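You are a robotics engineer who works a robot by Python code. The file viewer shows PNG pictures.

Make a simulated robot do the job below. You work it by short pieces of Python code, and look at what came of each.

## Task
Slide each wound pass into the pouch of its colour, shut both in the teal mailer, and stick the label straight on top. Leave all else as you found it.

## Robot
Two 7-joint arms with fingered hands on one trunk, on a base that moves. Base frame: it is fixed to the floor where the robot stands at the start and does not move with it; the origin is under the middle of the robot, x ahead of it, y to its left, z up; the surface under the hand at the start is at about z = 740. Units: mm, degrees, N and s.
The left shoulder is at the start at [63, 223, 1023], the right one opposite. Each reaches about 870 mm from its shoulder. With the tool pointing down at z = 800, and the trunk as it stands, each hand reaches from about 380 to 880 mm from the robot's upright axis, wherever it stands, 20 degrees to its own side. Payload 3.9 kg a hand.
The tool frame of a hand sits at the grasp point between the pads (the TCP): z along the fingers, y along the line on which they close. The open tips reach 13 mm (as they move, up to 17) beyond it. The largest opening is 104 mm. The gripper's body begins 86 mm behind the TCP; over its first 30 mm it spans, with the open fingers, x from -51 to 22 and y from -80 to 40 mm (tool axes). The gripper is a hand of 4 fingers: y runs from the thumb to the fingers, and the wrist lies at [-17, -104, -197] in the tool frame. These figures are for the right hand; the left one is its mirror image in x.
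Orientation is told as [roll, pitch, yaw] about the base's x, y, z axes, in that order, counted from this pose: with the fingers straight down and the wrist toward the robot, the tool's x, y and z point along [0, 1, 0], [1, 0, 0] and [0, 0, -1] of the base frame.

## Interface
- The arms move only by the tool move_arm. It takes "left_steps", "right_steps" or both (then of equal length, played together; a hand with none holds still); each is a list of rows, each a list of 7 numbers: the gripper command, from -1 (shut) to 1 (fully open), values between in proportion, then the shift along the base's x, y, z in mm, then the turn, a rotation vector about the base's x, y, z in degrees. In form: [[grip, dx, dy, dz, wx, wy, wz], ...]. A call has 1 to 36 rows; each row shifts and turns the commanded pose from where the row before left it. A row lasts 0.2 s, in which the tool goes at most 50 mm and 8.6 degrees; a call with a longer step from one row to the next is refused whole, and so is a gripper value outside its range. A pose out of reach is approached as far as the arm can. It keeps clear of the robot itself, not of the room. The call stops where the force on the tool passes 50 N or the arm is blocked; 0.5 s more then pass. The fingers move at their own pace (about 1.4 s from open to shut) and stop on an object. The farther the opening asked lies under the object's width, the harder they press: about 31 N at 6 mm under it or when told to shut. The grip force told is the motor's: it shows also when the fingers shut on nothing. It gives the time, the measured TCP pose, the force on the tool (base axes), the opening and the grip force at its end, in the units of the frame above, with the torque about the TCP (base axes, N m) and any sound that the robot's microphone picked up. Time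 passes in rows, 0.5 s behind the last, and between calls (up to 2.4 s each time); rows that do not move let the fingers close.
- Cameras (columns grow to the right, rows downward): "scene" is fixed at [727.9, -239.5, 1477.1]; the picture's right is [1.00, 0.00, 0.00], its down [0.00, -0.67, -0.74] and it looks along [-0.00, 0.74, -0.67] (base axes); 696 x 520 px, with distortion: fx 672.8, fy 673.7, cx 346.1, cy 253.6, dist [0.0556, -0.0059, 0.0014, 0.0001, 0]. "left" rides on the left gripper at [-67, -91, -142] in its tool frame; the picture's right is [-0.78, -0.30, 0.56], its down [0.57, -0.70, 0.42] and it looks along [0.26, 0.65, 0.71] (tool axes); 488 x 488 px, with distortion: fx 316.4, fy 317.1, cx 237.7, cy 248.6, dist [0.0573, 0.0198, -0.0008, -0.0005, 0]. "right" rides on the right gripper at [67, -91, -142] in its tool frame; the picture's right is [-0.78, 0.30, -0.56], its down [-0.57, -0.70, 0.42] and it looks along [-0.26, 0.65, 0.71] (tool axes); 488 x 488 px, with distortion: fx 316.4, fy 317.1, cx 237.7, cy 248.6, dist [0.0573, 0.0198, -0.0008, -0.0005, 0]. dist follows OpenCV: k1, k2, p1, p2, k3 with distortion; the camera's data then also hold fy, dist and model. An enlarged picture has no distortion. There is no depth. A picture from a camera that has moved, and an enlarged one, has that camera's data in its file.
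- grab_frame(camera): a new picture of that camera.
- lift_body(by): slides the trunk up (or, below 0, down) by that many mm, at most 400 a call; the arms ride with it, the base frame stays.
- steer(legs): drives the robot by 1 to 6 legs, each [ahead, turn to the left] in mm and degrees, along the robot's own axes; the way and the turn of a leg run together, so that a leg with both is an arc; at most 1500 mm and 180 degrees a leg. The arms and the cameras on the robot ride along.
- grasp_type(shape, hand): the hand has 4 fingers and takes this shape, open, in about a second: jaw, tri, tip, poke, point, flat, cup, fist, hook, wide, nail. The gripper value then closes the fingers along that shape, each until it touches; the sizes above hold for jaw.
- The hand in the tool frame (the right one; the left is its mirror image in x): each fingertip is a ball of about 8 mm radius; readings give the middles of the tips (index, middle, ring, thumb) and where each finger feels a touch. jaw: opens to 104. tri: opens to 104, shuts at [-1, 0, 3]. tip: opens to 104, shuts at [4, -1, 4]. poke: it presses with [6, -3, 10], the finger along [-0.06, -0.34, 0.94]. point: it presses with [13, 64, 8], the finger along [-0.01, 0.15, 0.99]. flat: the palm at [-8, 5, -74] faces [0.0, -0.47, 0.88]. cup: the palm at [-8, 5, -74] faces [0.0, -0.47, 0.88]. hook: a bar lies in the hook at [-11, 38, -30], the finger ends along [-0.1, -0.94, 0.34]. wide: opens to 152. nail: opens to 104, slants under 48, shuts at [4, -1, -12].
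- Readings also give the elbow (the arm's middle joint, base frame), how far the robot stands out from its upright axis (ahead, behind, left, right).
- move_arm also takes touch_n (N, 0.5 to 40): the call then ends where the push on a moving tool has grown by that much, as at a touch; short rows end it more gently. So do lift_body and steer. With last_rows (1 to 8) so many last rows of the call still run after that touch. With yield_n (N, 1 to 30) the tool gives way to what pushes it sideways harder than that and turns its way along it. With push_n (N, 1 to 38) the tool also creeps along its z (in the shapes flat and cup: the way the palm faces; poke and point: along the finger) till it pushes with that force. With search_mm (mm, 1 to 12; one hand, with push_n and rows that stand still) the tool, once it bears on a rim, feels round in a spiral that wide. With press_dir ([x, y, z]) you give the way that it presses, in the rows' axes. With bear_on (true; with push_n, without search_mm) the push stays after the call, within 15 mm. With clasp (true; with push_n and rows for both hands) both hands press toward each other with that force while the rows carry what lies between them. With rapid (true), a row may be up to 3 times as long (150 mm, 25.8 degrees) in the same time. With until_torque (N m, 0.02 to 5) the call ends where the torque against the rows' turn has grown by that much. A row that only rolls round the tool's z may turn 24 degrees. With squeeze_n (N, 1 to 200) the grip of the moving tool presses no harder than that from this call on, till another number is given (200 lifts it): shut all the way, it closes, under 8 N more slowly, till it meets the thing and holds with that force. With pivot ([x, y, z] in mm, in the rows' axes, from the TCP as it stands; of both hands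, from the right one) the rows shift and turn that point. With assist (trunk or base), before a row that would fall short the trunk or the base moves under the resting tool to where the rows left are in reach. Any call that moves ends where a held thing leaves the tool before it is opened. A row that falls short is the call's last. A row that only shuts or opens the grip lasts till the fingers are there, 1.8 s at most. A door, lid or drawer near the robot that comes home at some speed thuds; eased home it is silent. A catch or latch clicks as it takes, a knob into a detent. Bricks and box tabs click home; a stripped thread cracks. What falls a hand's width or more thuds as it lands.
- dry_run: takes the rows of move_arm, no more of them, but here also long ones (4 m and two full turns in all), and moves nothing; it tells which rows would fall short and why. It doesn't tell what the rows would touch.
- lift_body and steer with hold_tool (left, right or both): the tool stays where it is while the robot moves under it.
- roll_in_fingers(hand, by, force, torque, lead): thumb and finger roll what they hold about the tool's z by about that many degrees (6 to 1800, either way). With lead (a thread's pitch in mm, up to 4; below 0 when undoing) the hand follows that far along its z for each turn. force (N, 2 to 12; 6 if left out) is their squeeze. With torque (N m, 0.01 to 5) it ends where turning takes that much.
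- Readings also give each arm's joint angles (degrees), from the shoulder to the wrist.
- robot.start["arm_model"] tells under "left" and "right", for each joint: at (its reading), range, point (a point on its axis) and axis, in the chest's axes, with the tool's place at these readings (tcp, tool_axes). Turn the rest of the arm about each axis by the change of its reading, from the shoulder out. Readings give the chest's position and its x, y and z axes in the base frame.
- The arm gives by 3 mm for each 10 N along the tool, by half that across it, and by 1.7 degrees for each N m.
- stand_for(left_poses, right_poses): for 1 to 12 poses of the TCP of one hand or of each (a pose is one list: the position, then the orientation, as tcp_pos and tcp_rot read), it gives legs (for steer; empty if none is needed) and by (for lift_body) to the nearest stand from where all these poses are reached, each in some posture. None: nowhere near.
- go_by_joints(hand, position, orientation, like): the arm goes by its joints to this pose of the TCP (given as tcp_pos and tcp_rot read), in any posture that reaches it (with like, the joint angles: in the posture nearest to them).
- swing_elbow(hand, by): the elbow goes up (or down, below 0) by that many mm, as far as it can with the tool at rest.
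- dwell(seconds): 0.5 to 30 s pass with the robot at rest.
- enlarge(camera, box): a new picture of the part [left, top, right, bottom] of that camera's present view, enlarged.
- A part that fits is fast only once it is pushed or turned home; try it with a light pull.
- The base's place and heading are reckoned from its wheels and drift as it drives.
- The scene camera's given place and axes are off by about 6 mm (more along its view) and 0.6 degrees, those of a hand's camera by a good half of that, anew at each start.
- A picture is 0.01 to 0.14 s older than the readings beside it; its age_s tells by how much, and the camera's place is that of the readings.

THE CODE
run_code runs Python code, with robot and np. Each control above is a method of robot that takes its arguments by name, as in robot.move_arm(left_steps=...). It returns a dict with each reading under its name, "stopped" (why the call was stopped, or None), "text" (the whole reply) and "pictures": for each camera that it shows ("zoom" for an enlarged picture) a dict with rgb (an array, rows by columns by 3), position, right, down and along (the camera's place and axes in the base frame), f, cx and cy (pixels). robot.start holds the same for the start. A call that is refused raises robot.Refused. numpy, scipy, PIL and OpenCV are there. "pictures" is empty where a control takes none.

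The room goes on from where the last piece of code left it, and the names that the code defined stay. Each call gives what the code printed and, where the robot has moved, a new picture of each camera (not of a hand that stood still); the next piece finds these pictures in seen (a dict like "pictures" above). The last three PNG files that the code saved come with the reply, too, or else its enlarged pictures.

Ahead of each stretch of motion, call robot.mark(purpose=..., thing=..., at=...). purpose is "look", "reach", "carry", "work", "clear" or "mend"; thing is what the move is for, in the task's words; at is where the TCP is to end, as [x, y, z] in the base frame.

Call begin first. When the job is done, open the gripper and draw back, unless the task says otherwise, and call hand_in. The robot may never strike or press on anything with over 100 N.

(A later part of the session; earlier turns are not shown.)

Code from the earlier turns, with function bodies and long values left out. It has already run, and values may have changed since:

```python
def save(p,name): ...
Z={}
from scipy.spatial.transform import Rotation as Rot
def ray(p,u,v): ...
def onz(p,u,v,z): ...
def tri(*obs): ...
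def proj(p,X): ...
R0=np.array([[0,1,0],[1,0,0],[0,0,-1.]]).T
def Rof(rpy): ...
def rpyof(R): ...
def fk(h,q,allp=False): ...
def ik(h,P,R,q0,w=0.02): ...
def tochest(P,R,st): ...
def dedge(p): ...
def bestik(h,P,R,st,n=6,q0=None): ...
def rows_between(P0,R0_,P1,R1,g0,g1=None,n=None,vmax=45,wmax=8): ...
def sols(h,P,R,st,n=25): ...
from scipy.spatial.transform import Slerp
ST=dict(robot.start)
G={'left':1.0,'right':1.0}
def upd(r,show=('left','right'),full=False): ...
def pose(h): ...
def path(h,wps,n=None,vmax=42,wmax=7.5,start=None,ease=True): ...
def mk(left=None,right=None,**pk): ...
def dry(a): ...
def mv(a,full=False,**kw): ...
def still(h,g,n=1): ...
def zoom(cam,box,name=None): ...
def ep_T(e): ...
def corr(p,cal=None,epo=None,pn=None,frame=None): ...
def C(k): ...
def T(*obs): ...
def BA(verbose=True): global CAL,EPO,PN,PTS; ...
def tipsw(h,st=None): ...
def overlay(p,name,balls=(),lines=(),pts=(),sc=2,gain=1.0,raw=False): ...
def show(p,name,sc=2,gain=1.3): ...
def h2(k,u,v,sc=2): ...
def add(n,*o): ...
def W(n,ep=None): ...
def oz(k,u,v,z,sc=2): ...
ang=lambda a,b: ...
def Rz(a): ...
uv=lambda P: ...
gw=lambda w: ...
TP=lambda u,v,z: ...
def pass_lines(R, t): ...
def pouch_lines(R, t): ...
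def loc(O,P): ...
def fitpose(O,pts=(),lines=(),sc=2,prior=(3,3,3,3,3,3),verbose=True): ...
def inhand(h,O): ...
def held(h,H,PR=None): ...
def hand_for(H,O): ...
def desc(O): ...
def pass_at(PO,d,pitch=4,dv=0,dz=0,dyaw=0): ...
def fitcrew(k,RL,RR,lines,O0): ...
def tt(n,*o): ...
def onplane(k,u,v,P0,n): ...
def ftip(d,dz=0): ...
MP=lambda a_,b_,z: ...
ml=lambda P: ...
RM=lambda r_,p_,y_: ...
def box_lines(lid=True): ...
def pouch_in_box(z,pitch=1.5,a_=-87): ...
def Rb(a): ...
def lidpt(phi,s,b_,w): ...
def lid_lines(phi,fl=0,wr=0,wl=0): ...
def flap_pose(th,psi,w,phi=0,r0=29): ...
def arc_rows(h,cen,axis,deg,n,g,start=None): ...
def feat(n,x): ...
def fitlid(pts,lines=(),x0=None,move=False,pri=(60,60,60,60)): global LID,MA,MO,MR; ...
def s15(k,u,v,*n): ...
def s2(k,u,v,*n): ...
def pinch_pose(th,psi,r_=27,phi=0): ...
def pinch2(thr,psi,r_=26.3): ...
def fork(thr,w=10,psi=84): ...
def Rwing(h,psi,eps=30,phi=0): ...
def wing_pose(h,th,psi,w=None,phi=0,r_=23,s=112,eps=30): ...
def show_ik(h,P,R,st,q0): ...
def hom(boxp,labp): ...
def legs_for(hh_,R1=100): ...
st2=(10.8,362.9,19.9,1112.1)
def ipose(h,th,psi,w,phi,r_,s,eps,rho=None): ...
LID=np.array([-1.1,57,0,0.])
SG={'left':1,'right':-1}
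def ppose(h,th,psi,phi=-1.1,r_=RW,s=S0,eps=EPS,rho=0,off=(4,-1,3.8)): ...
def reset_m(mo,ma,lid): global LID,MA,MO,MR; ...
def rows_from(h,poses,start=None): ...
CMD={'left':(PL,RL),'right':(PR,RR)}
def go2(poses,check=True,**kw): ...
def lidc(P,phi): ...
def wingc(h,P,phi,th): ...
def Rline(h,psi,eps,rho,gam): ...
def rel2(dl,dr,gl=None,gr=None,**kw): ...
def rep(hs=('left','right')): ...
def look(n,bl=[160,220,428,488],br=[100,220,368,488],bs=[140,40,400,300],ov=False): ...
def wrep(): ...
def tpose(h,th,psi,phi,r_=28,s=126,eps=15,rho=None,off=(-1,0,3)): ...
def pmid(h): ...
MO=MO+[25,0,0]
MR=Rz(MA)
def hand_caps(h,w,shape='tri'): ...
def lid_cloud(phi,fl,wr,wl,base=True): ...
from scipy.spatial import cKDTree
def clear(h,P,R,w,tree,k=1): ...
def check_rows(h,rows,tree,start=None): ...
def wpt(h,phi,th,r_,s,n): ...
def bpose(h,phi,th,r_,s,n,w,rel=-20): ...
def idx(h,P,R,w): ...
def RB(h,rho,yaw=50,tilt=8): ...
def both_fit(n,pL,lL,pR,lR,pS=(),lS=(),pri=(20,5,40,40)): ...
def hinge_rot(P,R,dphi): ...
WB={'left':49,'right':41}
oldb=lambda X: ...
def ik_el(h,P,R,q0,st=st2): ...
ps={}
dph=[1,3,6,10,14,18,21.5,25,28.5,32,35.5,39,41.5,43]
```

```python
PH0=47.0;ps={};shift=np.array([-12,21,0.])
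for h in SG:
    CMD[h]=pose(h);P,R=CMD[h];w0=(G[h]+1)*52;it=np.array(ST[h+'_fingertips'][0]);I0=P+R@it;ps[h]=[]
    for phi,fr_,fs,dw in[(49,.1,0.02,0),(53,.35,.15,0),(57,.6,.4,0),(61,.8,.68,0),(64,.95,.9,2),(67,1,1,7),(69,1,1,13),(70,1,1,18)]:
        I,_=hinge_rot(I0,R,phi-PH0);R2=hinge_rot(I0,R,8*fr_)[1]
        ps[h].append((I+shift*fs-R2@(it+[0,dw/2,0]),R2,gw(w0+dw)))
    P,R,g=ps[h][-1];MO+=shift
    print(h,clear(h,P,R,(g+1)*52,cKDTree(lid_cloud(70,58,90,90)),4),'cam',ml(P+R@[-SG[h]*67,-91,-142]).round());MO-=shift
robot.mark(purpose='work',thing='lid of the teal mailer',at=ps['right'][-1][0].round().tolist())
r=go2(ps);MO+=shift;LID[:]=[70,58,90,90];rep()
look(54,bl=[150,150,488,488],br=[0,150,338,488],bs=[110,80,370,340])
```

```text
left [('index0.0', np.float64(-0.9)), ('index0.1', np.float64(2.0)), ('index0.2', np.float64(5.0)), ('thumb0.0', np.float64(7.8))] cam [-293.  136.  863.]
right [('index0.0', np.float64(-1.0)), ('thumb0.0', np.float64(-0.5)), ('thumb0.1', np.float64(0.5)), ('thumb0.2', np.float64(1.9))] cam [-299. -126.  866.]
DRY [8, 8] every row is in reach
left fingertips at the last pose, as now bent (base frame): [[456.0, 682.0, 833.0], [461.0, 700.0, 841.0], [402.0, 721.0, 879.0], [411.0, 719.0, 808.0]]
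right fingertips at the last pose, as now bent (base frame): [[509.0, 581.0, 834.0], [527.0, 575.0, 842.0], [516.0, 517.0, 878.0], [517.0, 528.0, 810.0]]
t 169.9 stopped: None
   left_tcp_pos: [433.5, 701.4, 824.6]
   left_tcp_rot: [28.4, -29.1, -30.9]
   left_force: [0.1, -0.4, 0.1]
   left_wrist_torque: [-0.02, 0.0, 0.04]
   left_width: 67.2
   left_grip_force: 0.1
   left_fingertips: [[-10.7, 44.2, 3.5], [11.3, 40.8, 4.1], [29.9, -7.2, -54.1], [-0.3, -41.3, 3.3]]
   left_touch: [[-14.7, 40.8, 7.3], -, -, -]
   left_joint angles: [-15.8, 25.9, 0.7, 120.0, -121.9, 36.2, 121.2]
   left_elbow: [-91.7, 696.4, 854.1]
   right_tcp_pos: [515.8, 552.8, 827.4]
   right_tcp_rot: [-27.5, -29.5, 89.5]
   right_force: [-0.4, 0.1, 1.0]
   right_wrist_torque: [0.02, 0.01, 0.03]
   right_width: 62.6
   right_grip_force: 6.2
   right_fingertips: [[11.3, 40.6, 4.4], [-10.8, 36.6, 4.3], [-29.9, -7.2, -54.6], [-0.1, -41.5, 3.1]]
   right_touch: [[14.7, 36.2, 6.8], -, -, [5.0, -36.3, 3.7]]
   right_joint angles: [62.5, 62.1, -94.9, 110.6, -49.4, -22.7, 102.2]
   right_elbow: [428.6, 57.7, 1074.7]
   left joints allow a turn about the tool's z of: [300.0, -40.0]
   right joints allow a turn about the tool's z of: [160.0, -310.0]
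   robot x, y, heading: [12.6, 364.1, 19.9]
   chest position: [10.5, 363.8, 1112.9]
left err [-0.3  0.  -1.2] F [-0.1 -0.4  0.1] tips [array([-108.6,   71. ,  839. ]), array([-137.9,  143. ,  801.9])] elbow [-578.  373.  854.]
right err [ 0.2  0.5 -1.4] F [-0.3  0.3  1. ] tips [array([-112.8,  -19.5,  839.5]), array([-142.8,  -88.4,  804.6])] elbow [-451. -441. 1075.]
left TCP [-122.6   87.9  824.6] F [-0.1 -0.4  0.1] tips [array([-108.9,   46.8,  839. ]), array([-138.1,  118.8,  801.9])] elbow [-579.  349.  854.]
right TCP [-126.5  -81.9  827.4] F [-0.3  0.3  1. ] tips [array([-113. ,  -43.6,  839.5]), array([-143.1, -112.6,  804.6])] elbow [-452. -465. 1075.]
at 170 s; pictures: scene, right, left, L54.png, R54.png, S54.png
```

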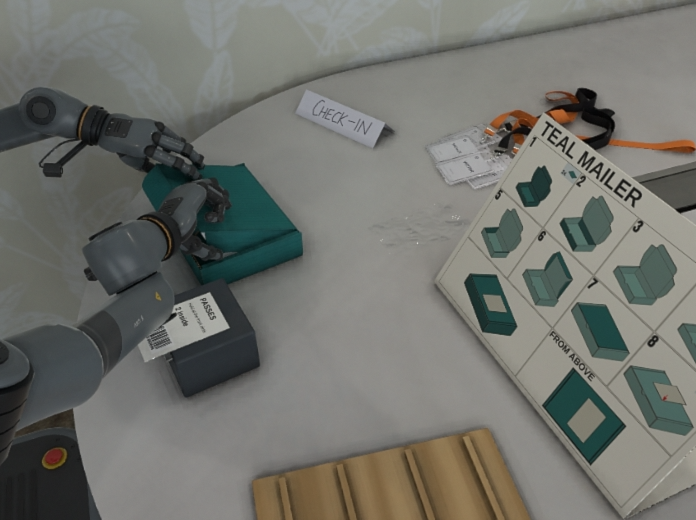

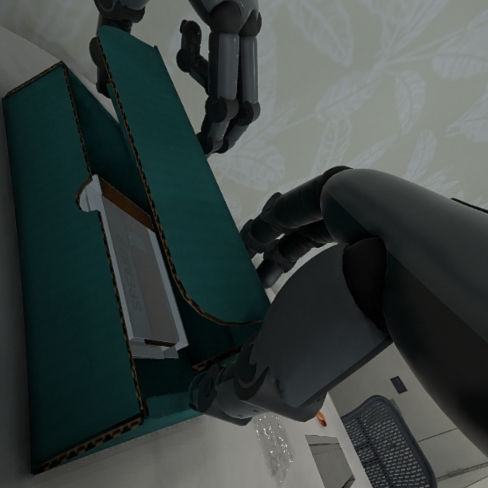

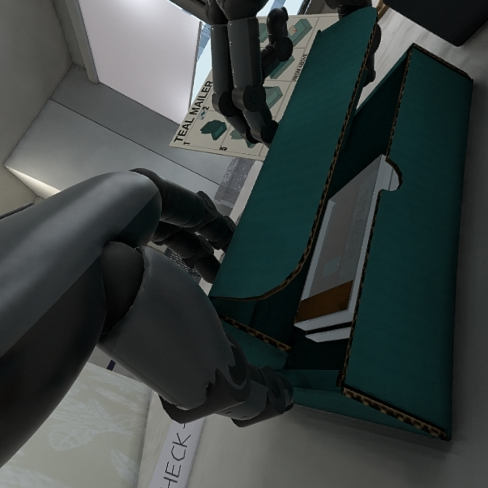

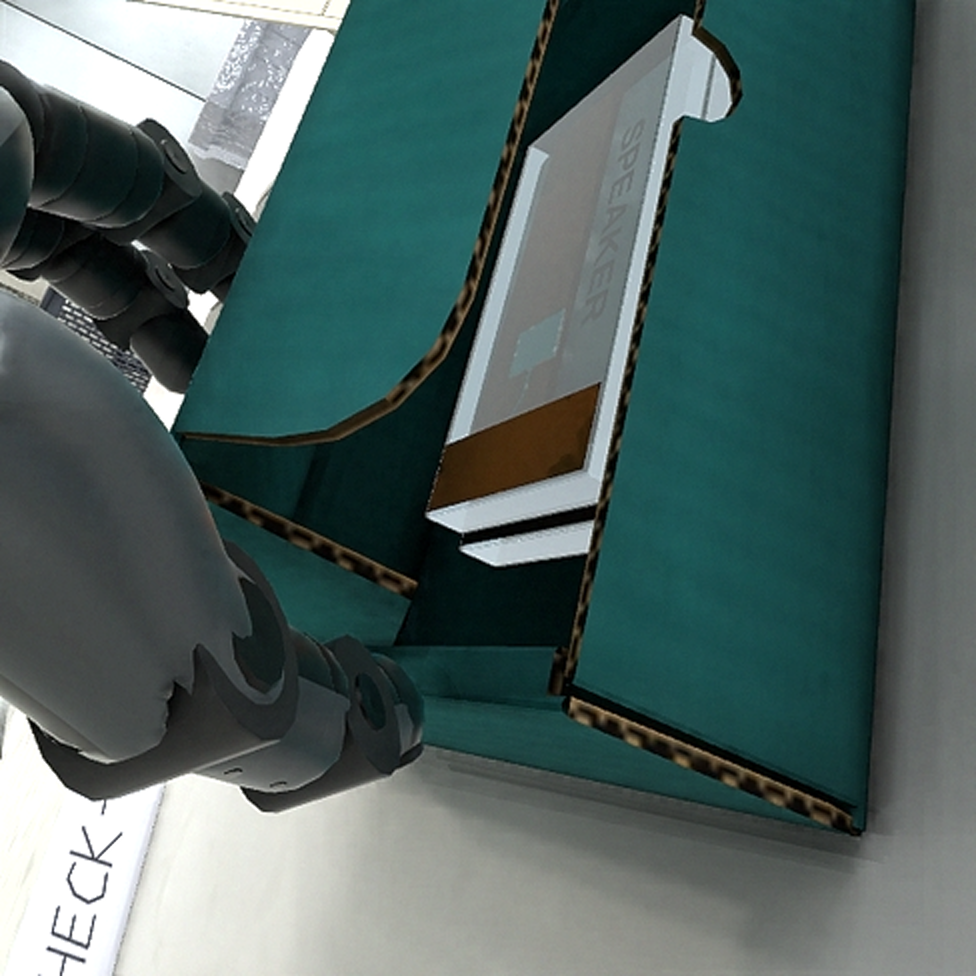

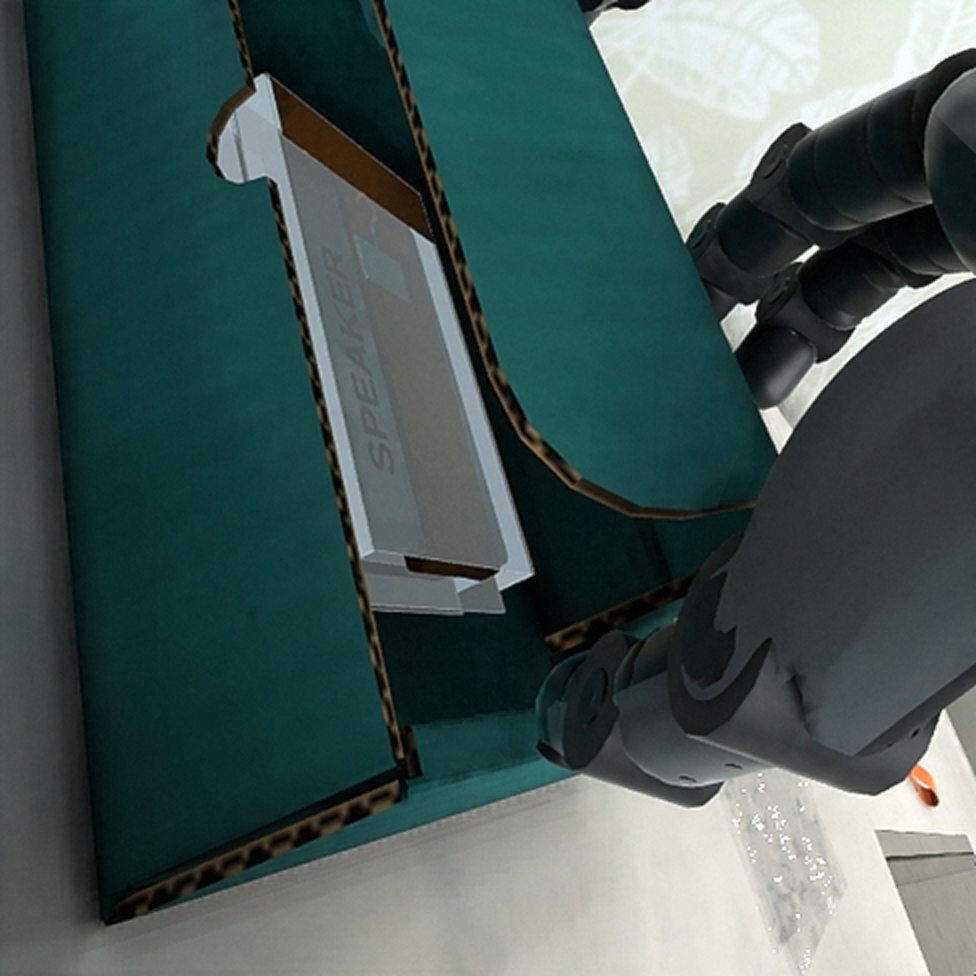

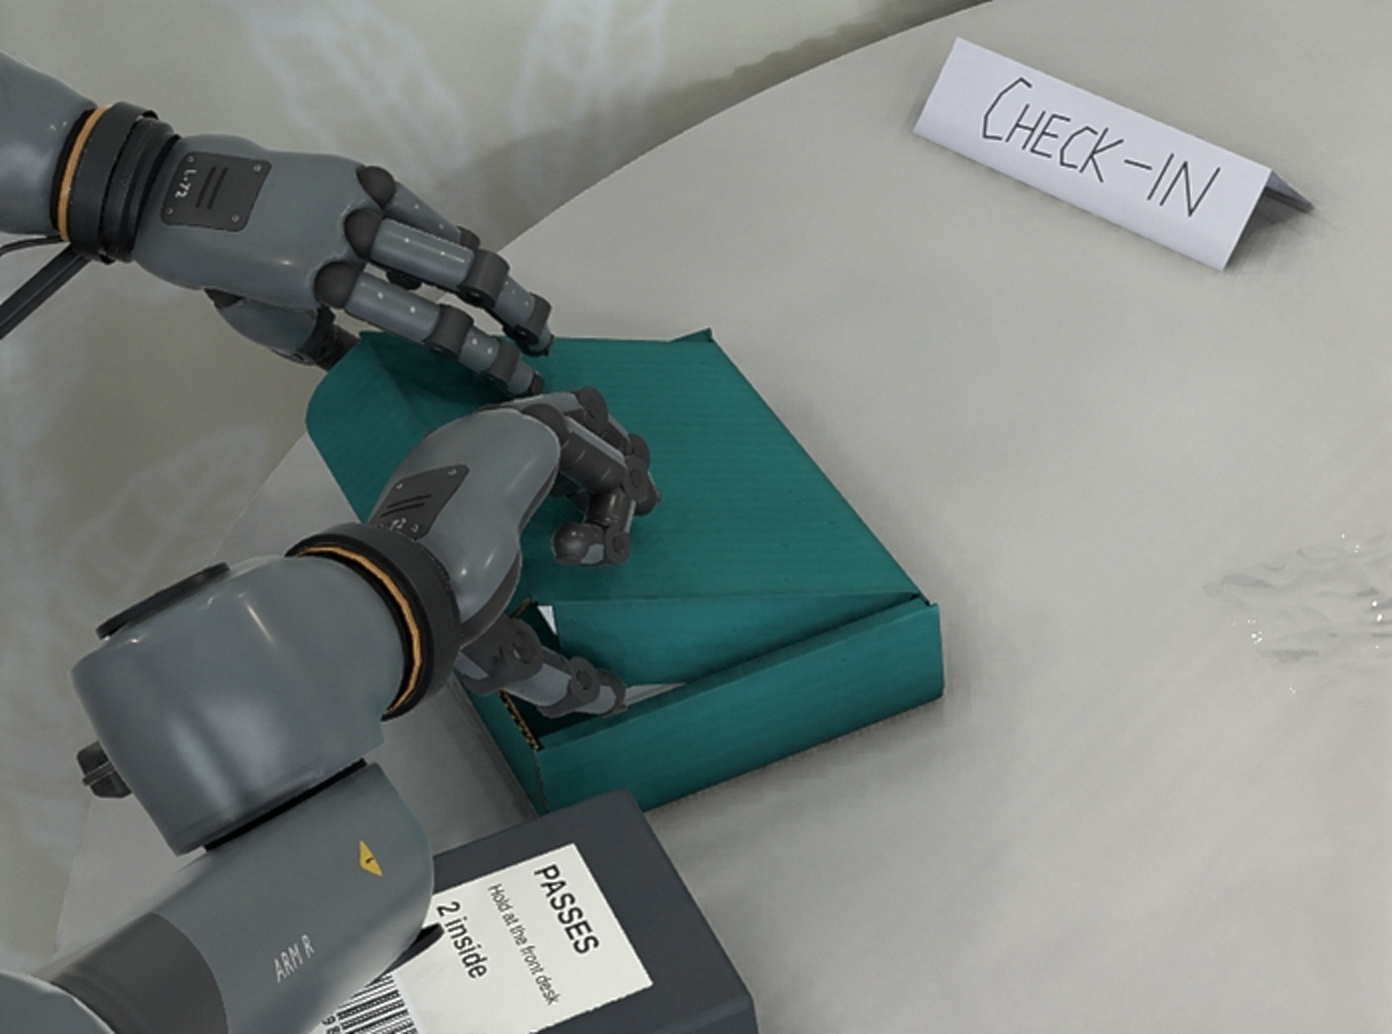

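```python
both_fit(54,[(566,708,'FtL'),(862,833,'FbL'),(414,590,'wtipL')],[(350,0,'cornL','cornR'),(177,430,'cornL','cornR'),(552,5,'ftopL','ftopR'),(470,290,'ftopL','ftopR'),(700,10,'FtL','FtR'),(600,520,'FtL','FtR')],
  [(405,795,'FtR'),(106,922,'FbR'),(548,642,'wtipR')],[(576,0,'cornL','cornR'),(773,450,'cornL','cornR'),(378,5,'ftopL','ftopR'),(490,370,'ftopL','ftopR'),(232,5,'FtL','FtR')],
  [(710,329,'BtL'),(938,605,'BtR'),(944,696,'BbR'),(536,752,'FtR'),(360,333,'cornL'),(528,600,'cornR')])
print(MO-83.5*MR[:,0]-[492.7,655.8,0])
for k,c in(('L54','left'),('R54','right')): overlay(Z[k],k+'.png',lines=box_lines()+lid_lines(*LID),balls=tipsw(c)[[0,1,3]],sc=2,gain=2.2)
```

```text
lid,flap,wingR,wingL [68.9 58.2 90.1 85.1] box moved [-2.7 -3.6 -0.3] res [-0.8 -6.3  2.3 -3.1 -5.1 -0.7 -1.3 -3.9 -2.6 -0.2  1.2 -0.3 -0.9 -2.2 -1.4 -4.4 -0.2 -3.6  0.2 -1.4  0.5 -0.4  4.4 -0.6 -1.5  1.2  1.5  1.6  1.8
  0.9 -4.6 -5.  -2.3 -1.2 -1.6]
[581.  683.8   0. ] 29.989474440399825
left thumb (s,r,n) [129.6  38.8  15.6] index (s,b,w) [115.3  48.   -8. ]
right thumb (s,r,n) [134.   36.1  10.7] index (s,b,w) [118.9 -42.5  -7.1]
[ 16.  -13.7   0. ]
at 170 s; pictures: L54.png, R54.png
```

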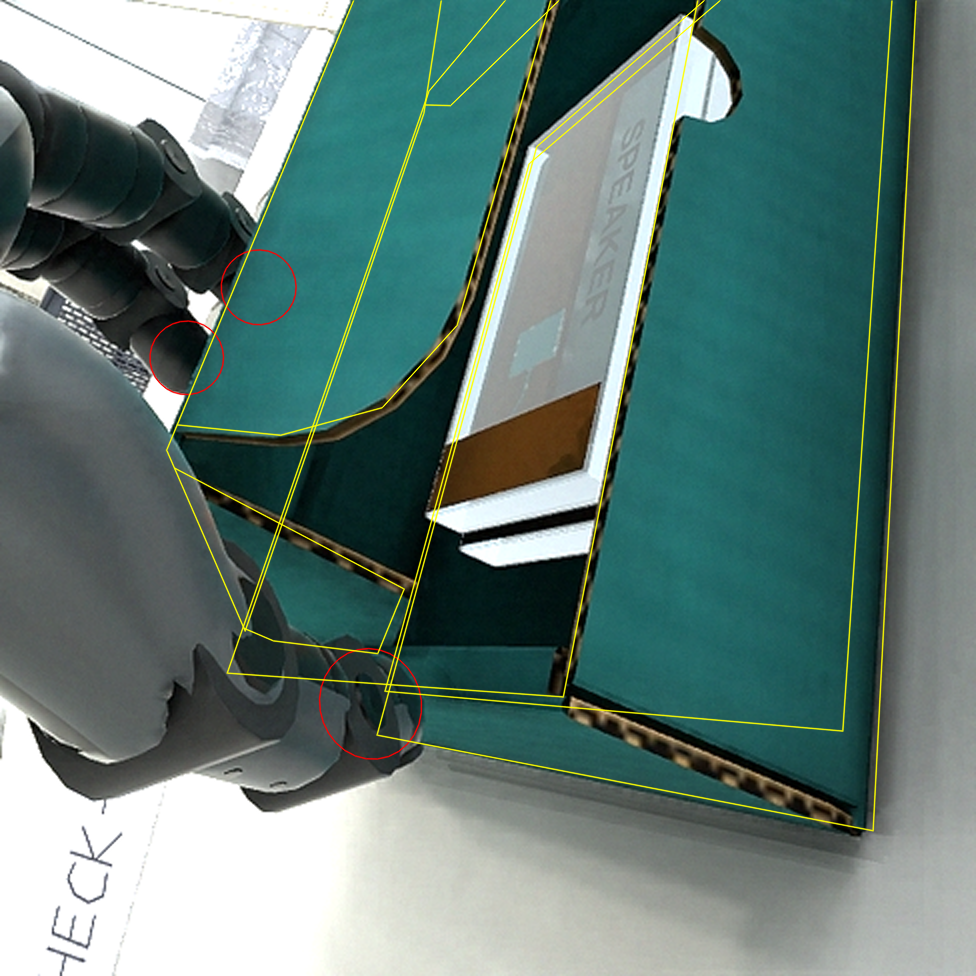

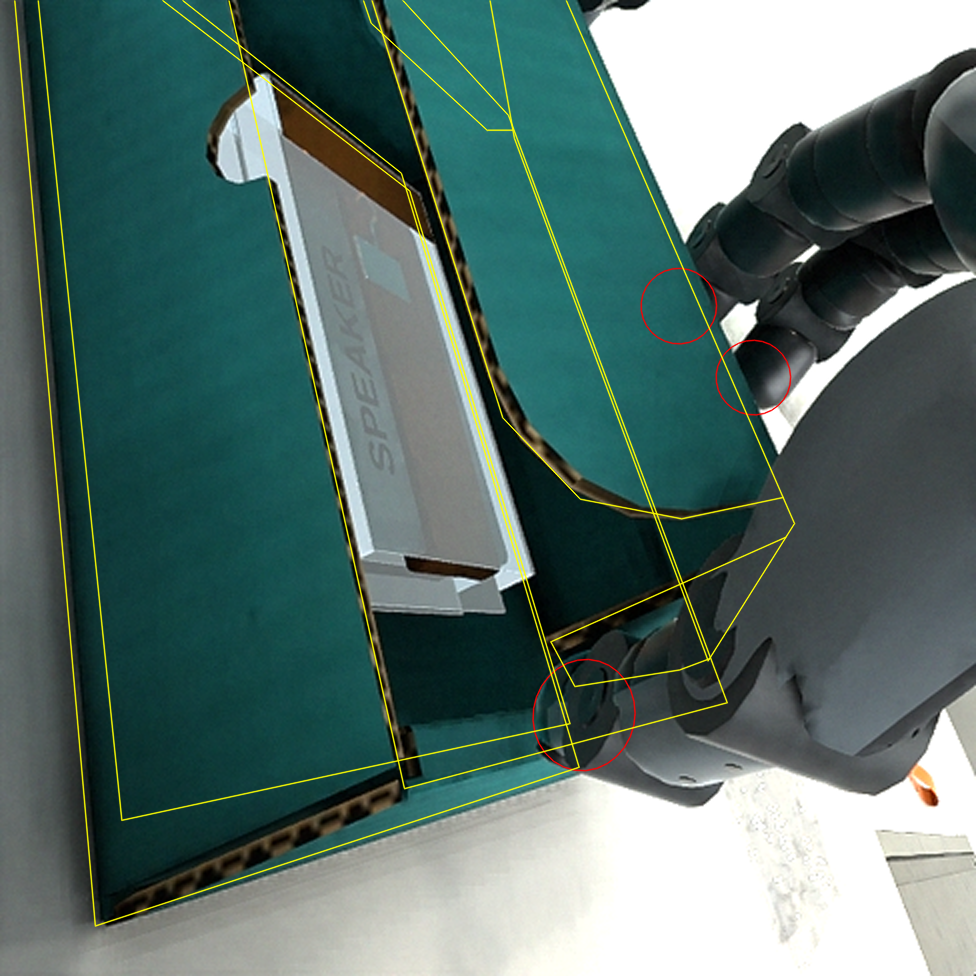

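```python
PHI=LID[0];tree=cKDTree(lid_cloud(PHI,58.2,88,87))
# right hand: pivot about the index tip
P,R=pose('right');it0=np.array(ST['right_fingertips'][0]);I0=P+R@it0;w0=(G['right']+1)*52
itip=lambda w:np.array([7+5*w/104,w/2+7.3,3.7]);ttip=lambda w:np.array([0,-(w/2+8.5),3])
R1=MR@Rb(3)@R0;sl=Slerp([0,1],Rot.from_matrix([R,R1]));print(np.degrees(Rot.from_matrix(R1@R.T).magnitude()),w0)
pr=[];d_it=it0-itip(w0)
for f_,w in[(.02,68),(.08,76),(.17,82),(.28,86),(.39,87),(.5,86),(.61,84),(.72,80),(.83,75),(.92,70),(.98,66),(1,64)]:
    R2=sl(f_).as_matrix();pr.append((I0+np.array([0,0,0.8*f_])-R2@(itip(w)+d_it*(1-f_)),R2,gw(w)))
    print(f_,clear('right',pr[-1][0],R2,w,tree,3),'thumb',ml(pr[-1][0]+R2@ttip(w)).round(),lidc(pr[-1][0]+R2@ttip(w),PHI).round())
RLb=MR@Rb(-8)@Rz(-83)@R0;PLb=MP(18.5,-26,780)
Pl,Rl=pose('left');sll=Slerp([0,1],Rot.from_matrix([Rl,RLb]))
CMD['right']=pose('right')
a={'right_steps':rows_from('right',pr),'left_steps':path('left',[(Pl+MR@[6,4,18],sll(.1).as_matrix(),gw(72)),(MP(-55,62,850),sll(.5).as_matrix(),None),(MP(20,-5,822),sll(.9).as_matrix(),gw(67)),(PLb,RLb,None)],n=12)}
check_rows('left',a['left_steps'],tree);dry(a)
print([ml(PLb+RLb@x).round(1) for x in([-10.3,41,3.7],[0,-42,3])])
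```

```text
66.4297923567264 59.0
0.02 [('index0.0', np.float64(-3.2)), ('index0.1', np.float64(-0.2)), ('index0.2', np.float64(3.0))] thumb [-142. -115.  802.] [ 137. -115.   40.]
0.08 [('index0.0', np.float64(-3.1)), ('index0.1', np.float64(0.1)), ('index0.2', np.float64(3.4))] thumb [-152. -119.  800.] [ 145. -119.   45.]
0.17 [('index0.0', np.float64(-2.8)), ('index0.1', np.float64(0.6)), ('index0.2', np.float64(4.1))] thumb [-163. -118.  800.] [ 156. -118.   50.]
0.28 [('index0.0', np.float64(-2.4)), ('index0.1', np.float64(1.2)), ('index0.2', np.float64(4.9))] thumb [-176. -114.  802.] [ 168. -114.   52.]
0.39 [('index0.0', np.float64(-2.0)), ('index0.1', np.float64(1.6)), ('middle0.0', np.float64(5.3))] thumb [-186. -107.  807.] [ 179. -107.   51.]
0.5 [('index0.0', np.float64(-1.9)), ('index0.1', np.float64(2.2)), ('middle0.0', np.float64(4.0))] thumb [-193.  -98.  813.] [188. -98.  48.]
0.61 [('index0.0', np.float64(-1.8)), ('middle0.0', np.float64(2.6)), ('index0.1', np.float64(2.7))] thumb [-198.  -88.  820.] [195. -88.  43.]
0.72 [('index0.0', np.float64(-1.7)), ('middle0.0', np.float64(1.4)), ('index0.1', np.float64(3.2))] thumb [-199.  -77.  827.] [199. -77.  37.]
0.83 [('index0.0', np.float64(-1.5)), ('middle0.0', np.float64(0.3)), ('index0.1', np.float64(3.4))] thumb [-197.  -67.  835.] [200. -67.  29.]
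0.92 [('index0.0', np.float64(-1.4)), ('middle0.0', np.float64(-0.5)), ('index0.1', np.float64(3.5))] thumb [-194.  -59.  841.] [199. -59.  23.]
0.98 [('index0.0', np.float64(-1.3)), ('middle0.0', np.float64(-1.2)), ('index0.1', np.float64(3.5))] thumb [-190.  -54.  844.] [197. -54.  18.]
1 [('middle0.0', np.float64(-1.5)), ('index0.0', np.float64(-1.3)), ('middle0.1', np.float64(3.4))] thumb [-188.  -53.  845.] [195. -53.  16.]
left [('index0.0', np.float64(6.5)), ('index0.0', np.float64(15.7)), ('thumb0.0', np.float64(12.7)), ('thumb0.0', np.float64(6.2)), ('thumb0.0', np.float64(7.1)), ('thumb0.0', np.float64(15.3)), ('thumb0.0', np.float64(22.2)), ('thumb0.0', np.float64(25.5)), ('thumb0.0', np.float64(23.9)), ('thumb0.0', np.float64(14.8)), ('thumb0.1', np.float64(4.9)), ('thumb0.3', np.float64(0.6))]
DRY [12, 12] every row is in reach
left fingertips at the last pose, as now bent (base frame): [[628.0, 630.0, 776.0], [644.0, 646.0, 779.0], [623.0, 692.0, 838.0], [585.0, 706.0, 777.0]]
right fingertips at the last pose, as now bent (base frame): [[509.0, 595.0, 840.0], [516.0, 574.0, 840.0], [490.0, 537.0, 901.0], [443.0, 544.0, 845.0]]
[array([ 13.8, -67.9, 775.6]), array([ 13.8,  15.7, 776.3])]
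at 170 s; pictures: scene
```

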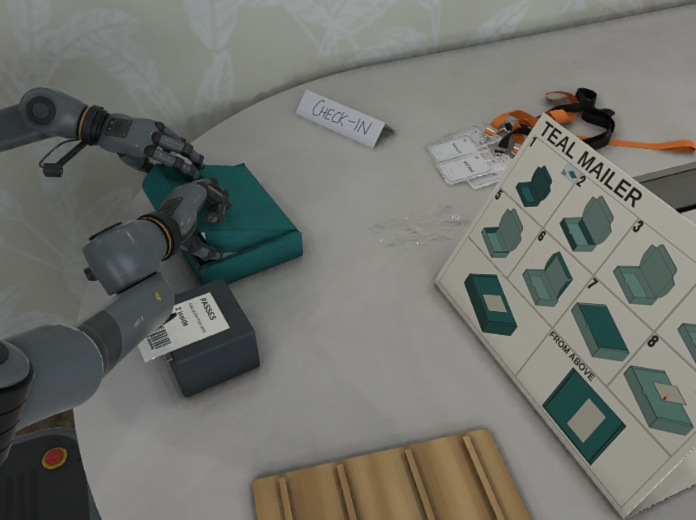

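```python
pr=[]
for f_,w,up in[(.02,68,1.5),(.08,77,3),(.17,84,4),(.28,89,3),(.39,91,2),(.5,91,1),(.61,89,0),(.72,85,0),(.83,79,0),(.92,73,0),(.98,68,0),(1,65,0)]:
    R2=MR@Rb(up)@MR.T@sl(f_).as_matrix();pr.append((I0+np.array([0,0,0.8*f_])-R2@(itip(w)+d_it*(1-f_)),R2,gw(w)))
print([[c for c in clear('right',p[0],p[1],(p[2]+1)*52,tree,20) if c[0].startswith('thumb')][:1] for p in pr])
RLb=MR@Rb(-3)@Rz(-83)@R0;PLb=MP(19,-26,780);sll=Slerp([0,1],Rot.from_matrix([Rl,RLb]))
a={'right_steps':rows_from('right',pr),'left_steps':path('left',[(Pl+MR@[5,6,22],sll(.12).as_matrix(),gw(72)),(MP(-58,66,858),sll(.5).as_matrix(),None),(MP(22,-5,822),sll(.9).as_matrix(),gw(67)),(PLb,RLb,None)],n=12)}
check_rows('left',a['left_steps'],tree)
robot.mark(purpose='reach',thing='front flap of the teal mailer',at=pr[-1][0].round().tolist())
if len(a['left_steps'])==12 and dry(a):
    mv(a);rep();print(oldb(ST['left_elbow']))
    look(55,bl=[150,150,488,488],br=[0,150,338,488],bs=[110,80,370,340],ov=True)
```

```text
[[('thumb0.0', np.float64(3.0))], [('thumb0.0', np.float64(6.5))], [('thumb0.0', np.float64(7.7))], [('thumb0.0', np.float64(12.7))], [('thumb0.3', np.float64(12.9))], [('thumb0.2', np.float64(12.2))], [('thumb0.0', np.float64(10.0))], [('thumb0.0', np.float64(9.0))], [('thumb0.0', np.float64(9.6))], [('thumb0.0', np.float64(10.8))], [('thumb0.0', np.float64(10.8))], [('thumb0.0', np.float64(9.9))]]
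left [('index0.0', np.float64(6.1)), ('index0.0', np.float64(17.9)), ('thumb0.0', np.float64(17.4)), ('thumb0.0', np.float64(12.6)), ('thumb0.0', np.float64(14.3)), ('thumb0.0', np.float64(21.4)), ('thumb0.0', np.float64(27.7)), ('thumb0.0', np.float64(29.9)), ('thumb0.0', np.float64(26.8)), ('thumb0.0', np.float64(16.5)), ('thumb0.1', np.float64(6.2)), ('thumb0.2', np.float64(2.2))]
DRY [12, 12] every row is in reach
left fingertips at the last pose, as now bent (base frame): [[629.0, 631.0, 777.0], [644.0, 646.0, 778.0], [628.0, 694.0, 836.0], [586.0, 706.0, 778.0]]
right fingertips at the last pose, as now bent (base frame): [[508.0, 595.0, 839.0], [516.0, 574.0, 840.0], [490.0, 537.0, 901.0], [442.0, 544.0, 845.0]]
t 172.9 stopped: stopped in row 12 (right hand): the held thing left the tool; the commanded pose is now the measured one
   left_tcp_pos: [607.9, 680.7, 799.8]
   left_tcp_rot: [4.0, -1.1, -52.2]
   left_force: [0.4, -0.3, -0.5]
   left_wrist_torque: [0.0, 0.0, -0.01]
   left_width: 67.2
   left_grip_force: 0.1
   left_fingertips: [[-10.7, 40.8, 4.3], [11.3, 42.5, 3.7], [29.9, -7.2, -54.1], [0.2, -42.8, 3.0]]
   left_joint angles: [46.8, 23.9, -15.7, 53.3, -114.5, 74.4, 114.0]
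   left_elbow: [204.7, 748.1, 956.6]
   right_tcp_pos: [476.5, 562.3, 845.6]
   right_tcp_rot: [-0.7, 1.1, 31.8]
   right_force: [-0.3, 1.1, 1.7]
   right_wrist_torque: [0.03, -0.07, 0.03]
   right_width: 73.0
   right_grip_force: 5.2
   right_fingertips: [[10.8, 44.3, 5.1], [-10.9, 43.7, 3.0], [-30.6, -6.2, -57.2], [0.0, -35.2, 4.1]]
   right_touch: [[11.1, 41.6, 12.3], [-7.3, 44.5, 13.3], -, [0.2, -31.3, 11.0]]
   right_joint angles: [90.9, 47.2, -101.0, 122.9, 43.8, -64.4, 99.5]
   right_elbow: [458.3, 171.9, 1162.0]
   left joints allow a turn about the tool's z of: [30.0, -50.0]
   right joints allow a turn about the tool's z of: [90.0, -50.0]
   robot x, y, heading: [12.6, 364.1, 19.9]
   chest position: [10.2, 362.5, 1110.9]
   stopped in row 12 (right hand): the held thing left the tool; the commanded pose is now the measured one
left TCP [ 21.8 -16.1 799.8] F [ 0.2 -0.5 -0.5] tips [array([ 17. , -58. , 795.5]), array([ 16.4,  26.3, 796. ])] elbow [-294.  244.  957.]
right TCP [-151.2  -53.   845.6] F [0.3 1.1 1.7] tips [array([-107.4,  -40.9,  839.5]), array([-186.5,  -54.2,  842.2])] elbow [-362. -382. 1162.]
[-344.5  182.3  956.6]
at 173 s; pictures: scene, right, left, L55.png, R55.png, S55.png
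```

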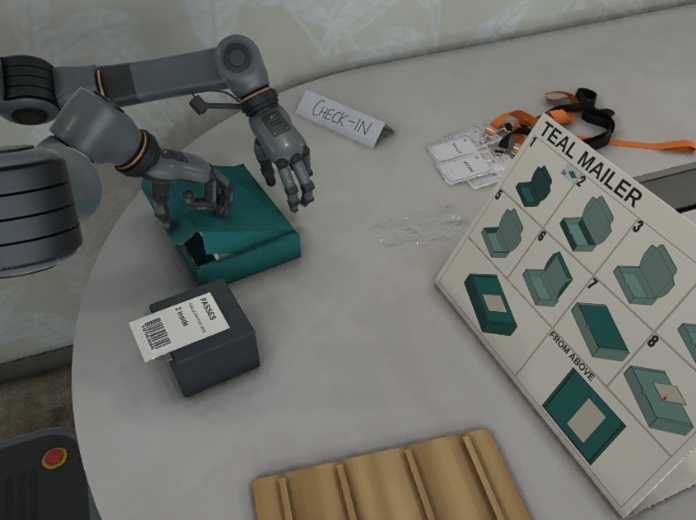

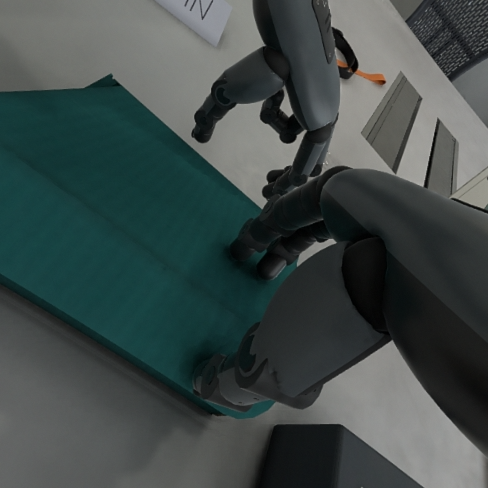

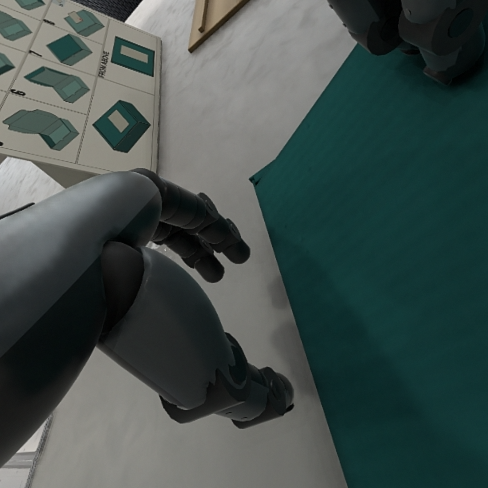

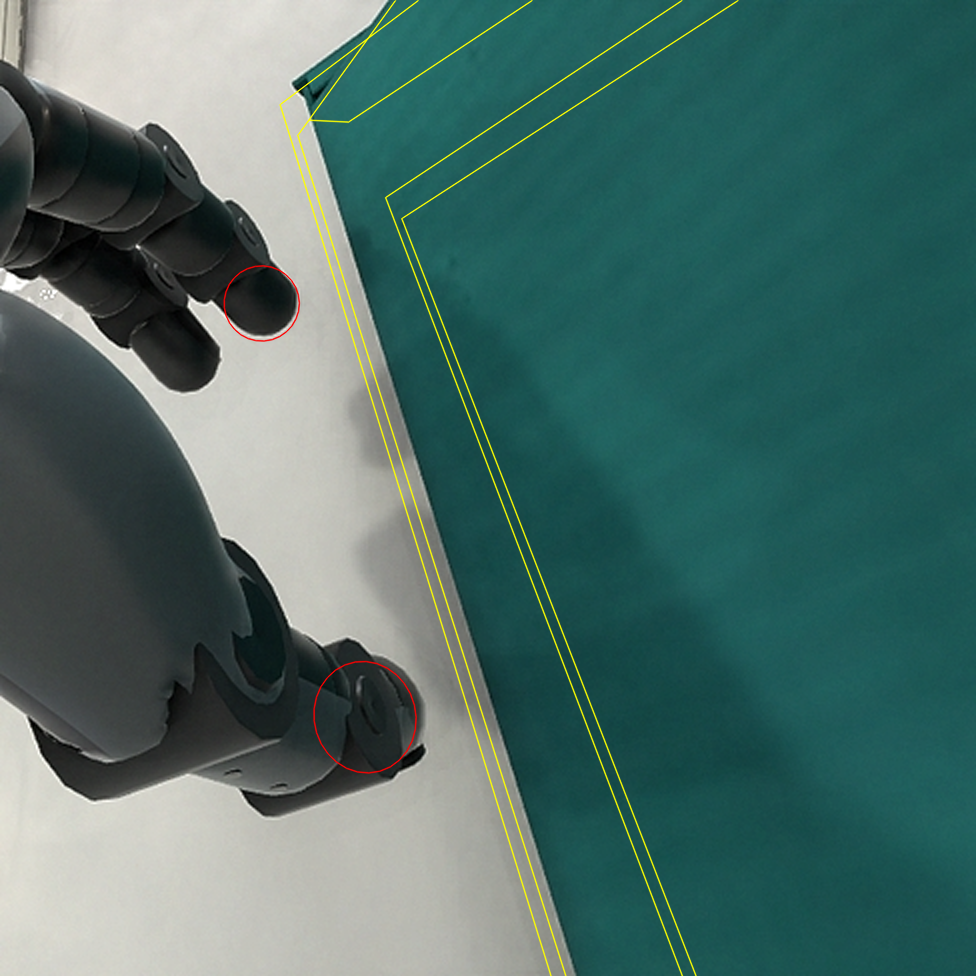

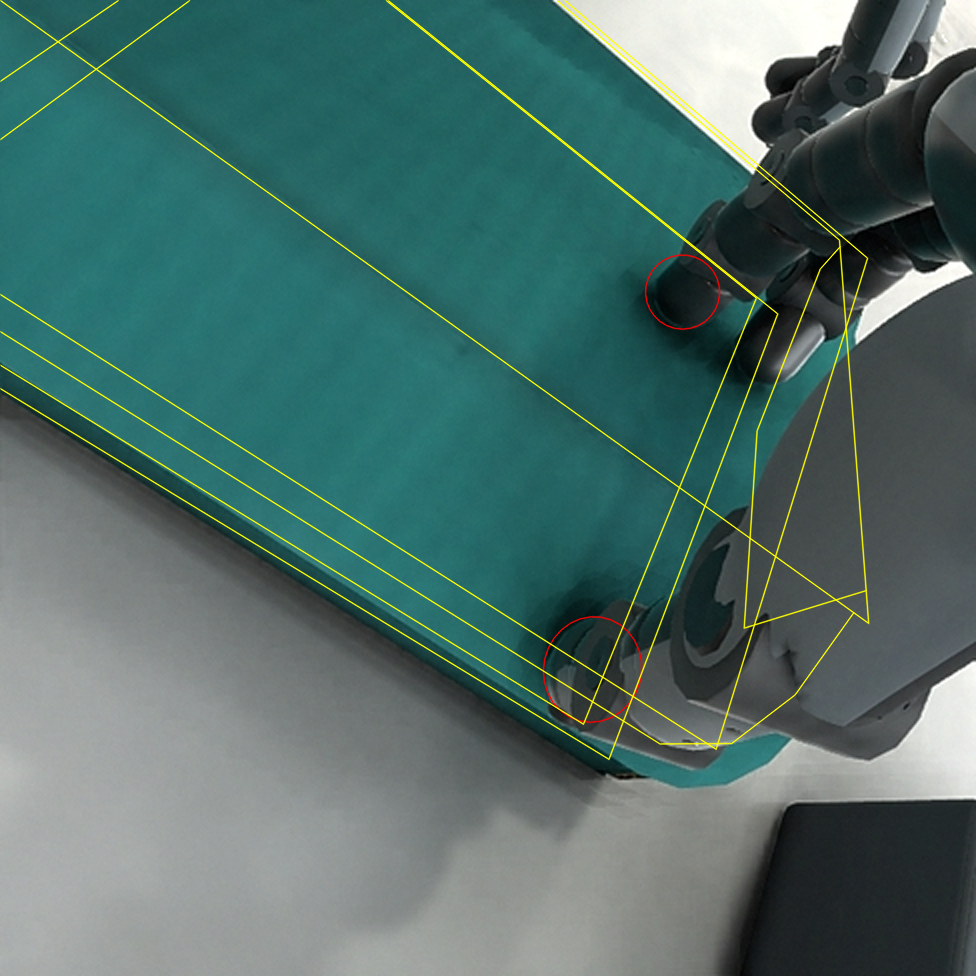

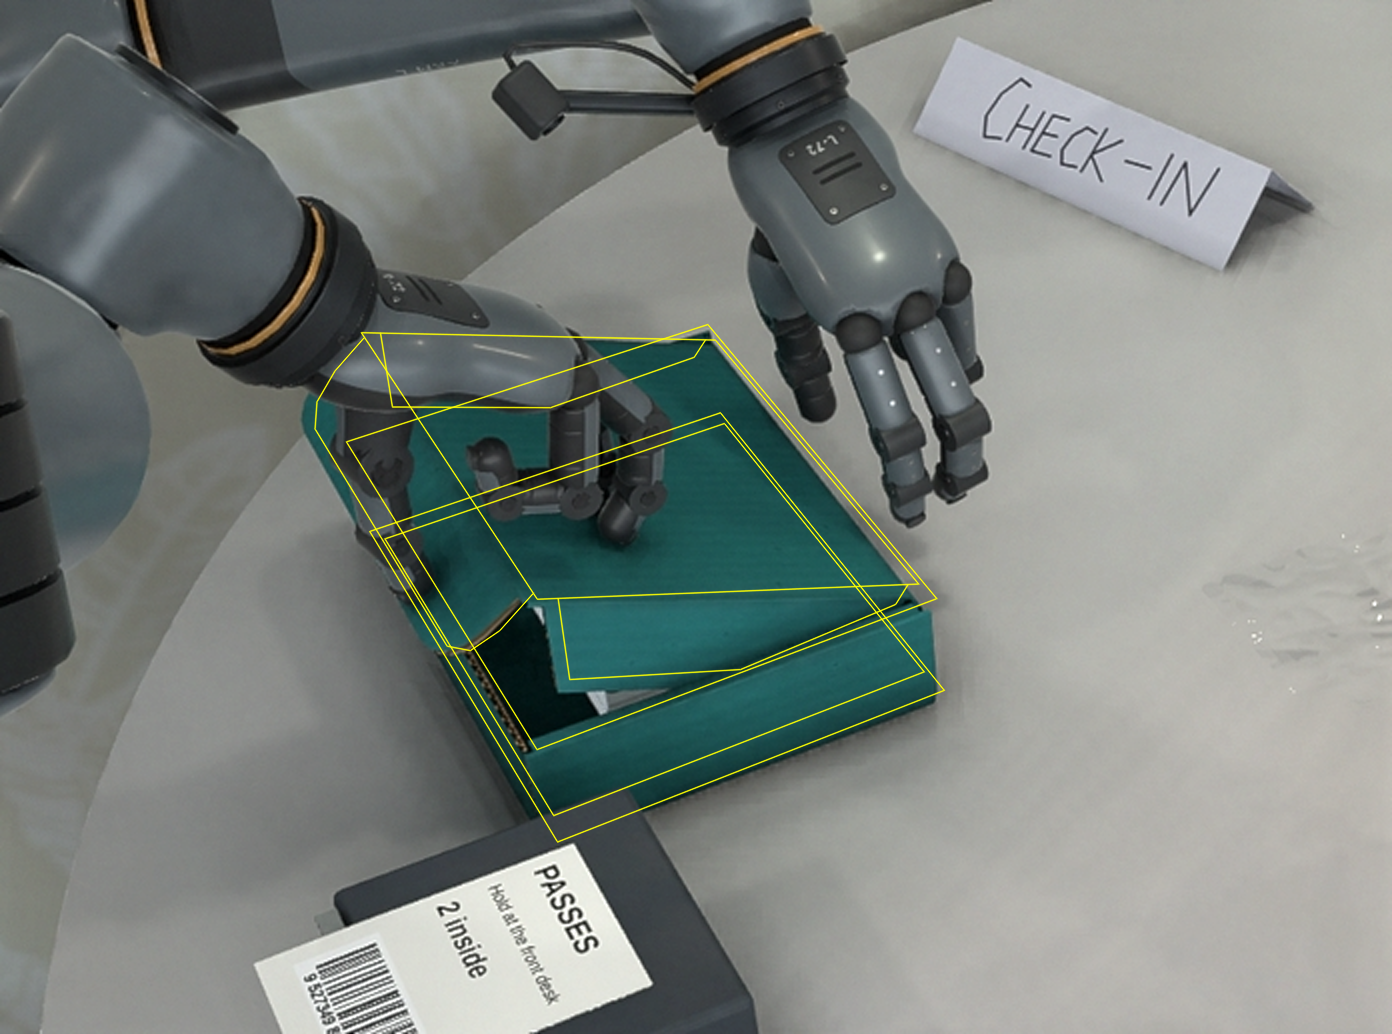

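```python
Z['R55f']=zoom('right',[0,0,488,488]);show(Z['R55f'],'R55f.png',2,2.0);show(Z['S55'],'S55.png',2,1.7);show(Z['L55'],'L55.png',2,1.7)
```

```text
at 173 s; pictures: R55f.png, S55.png, L55.png
```

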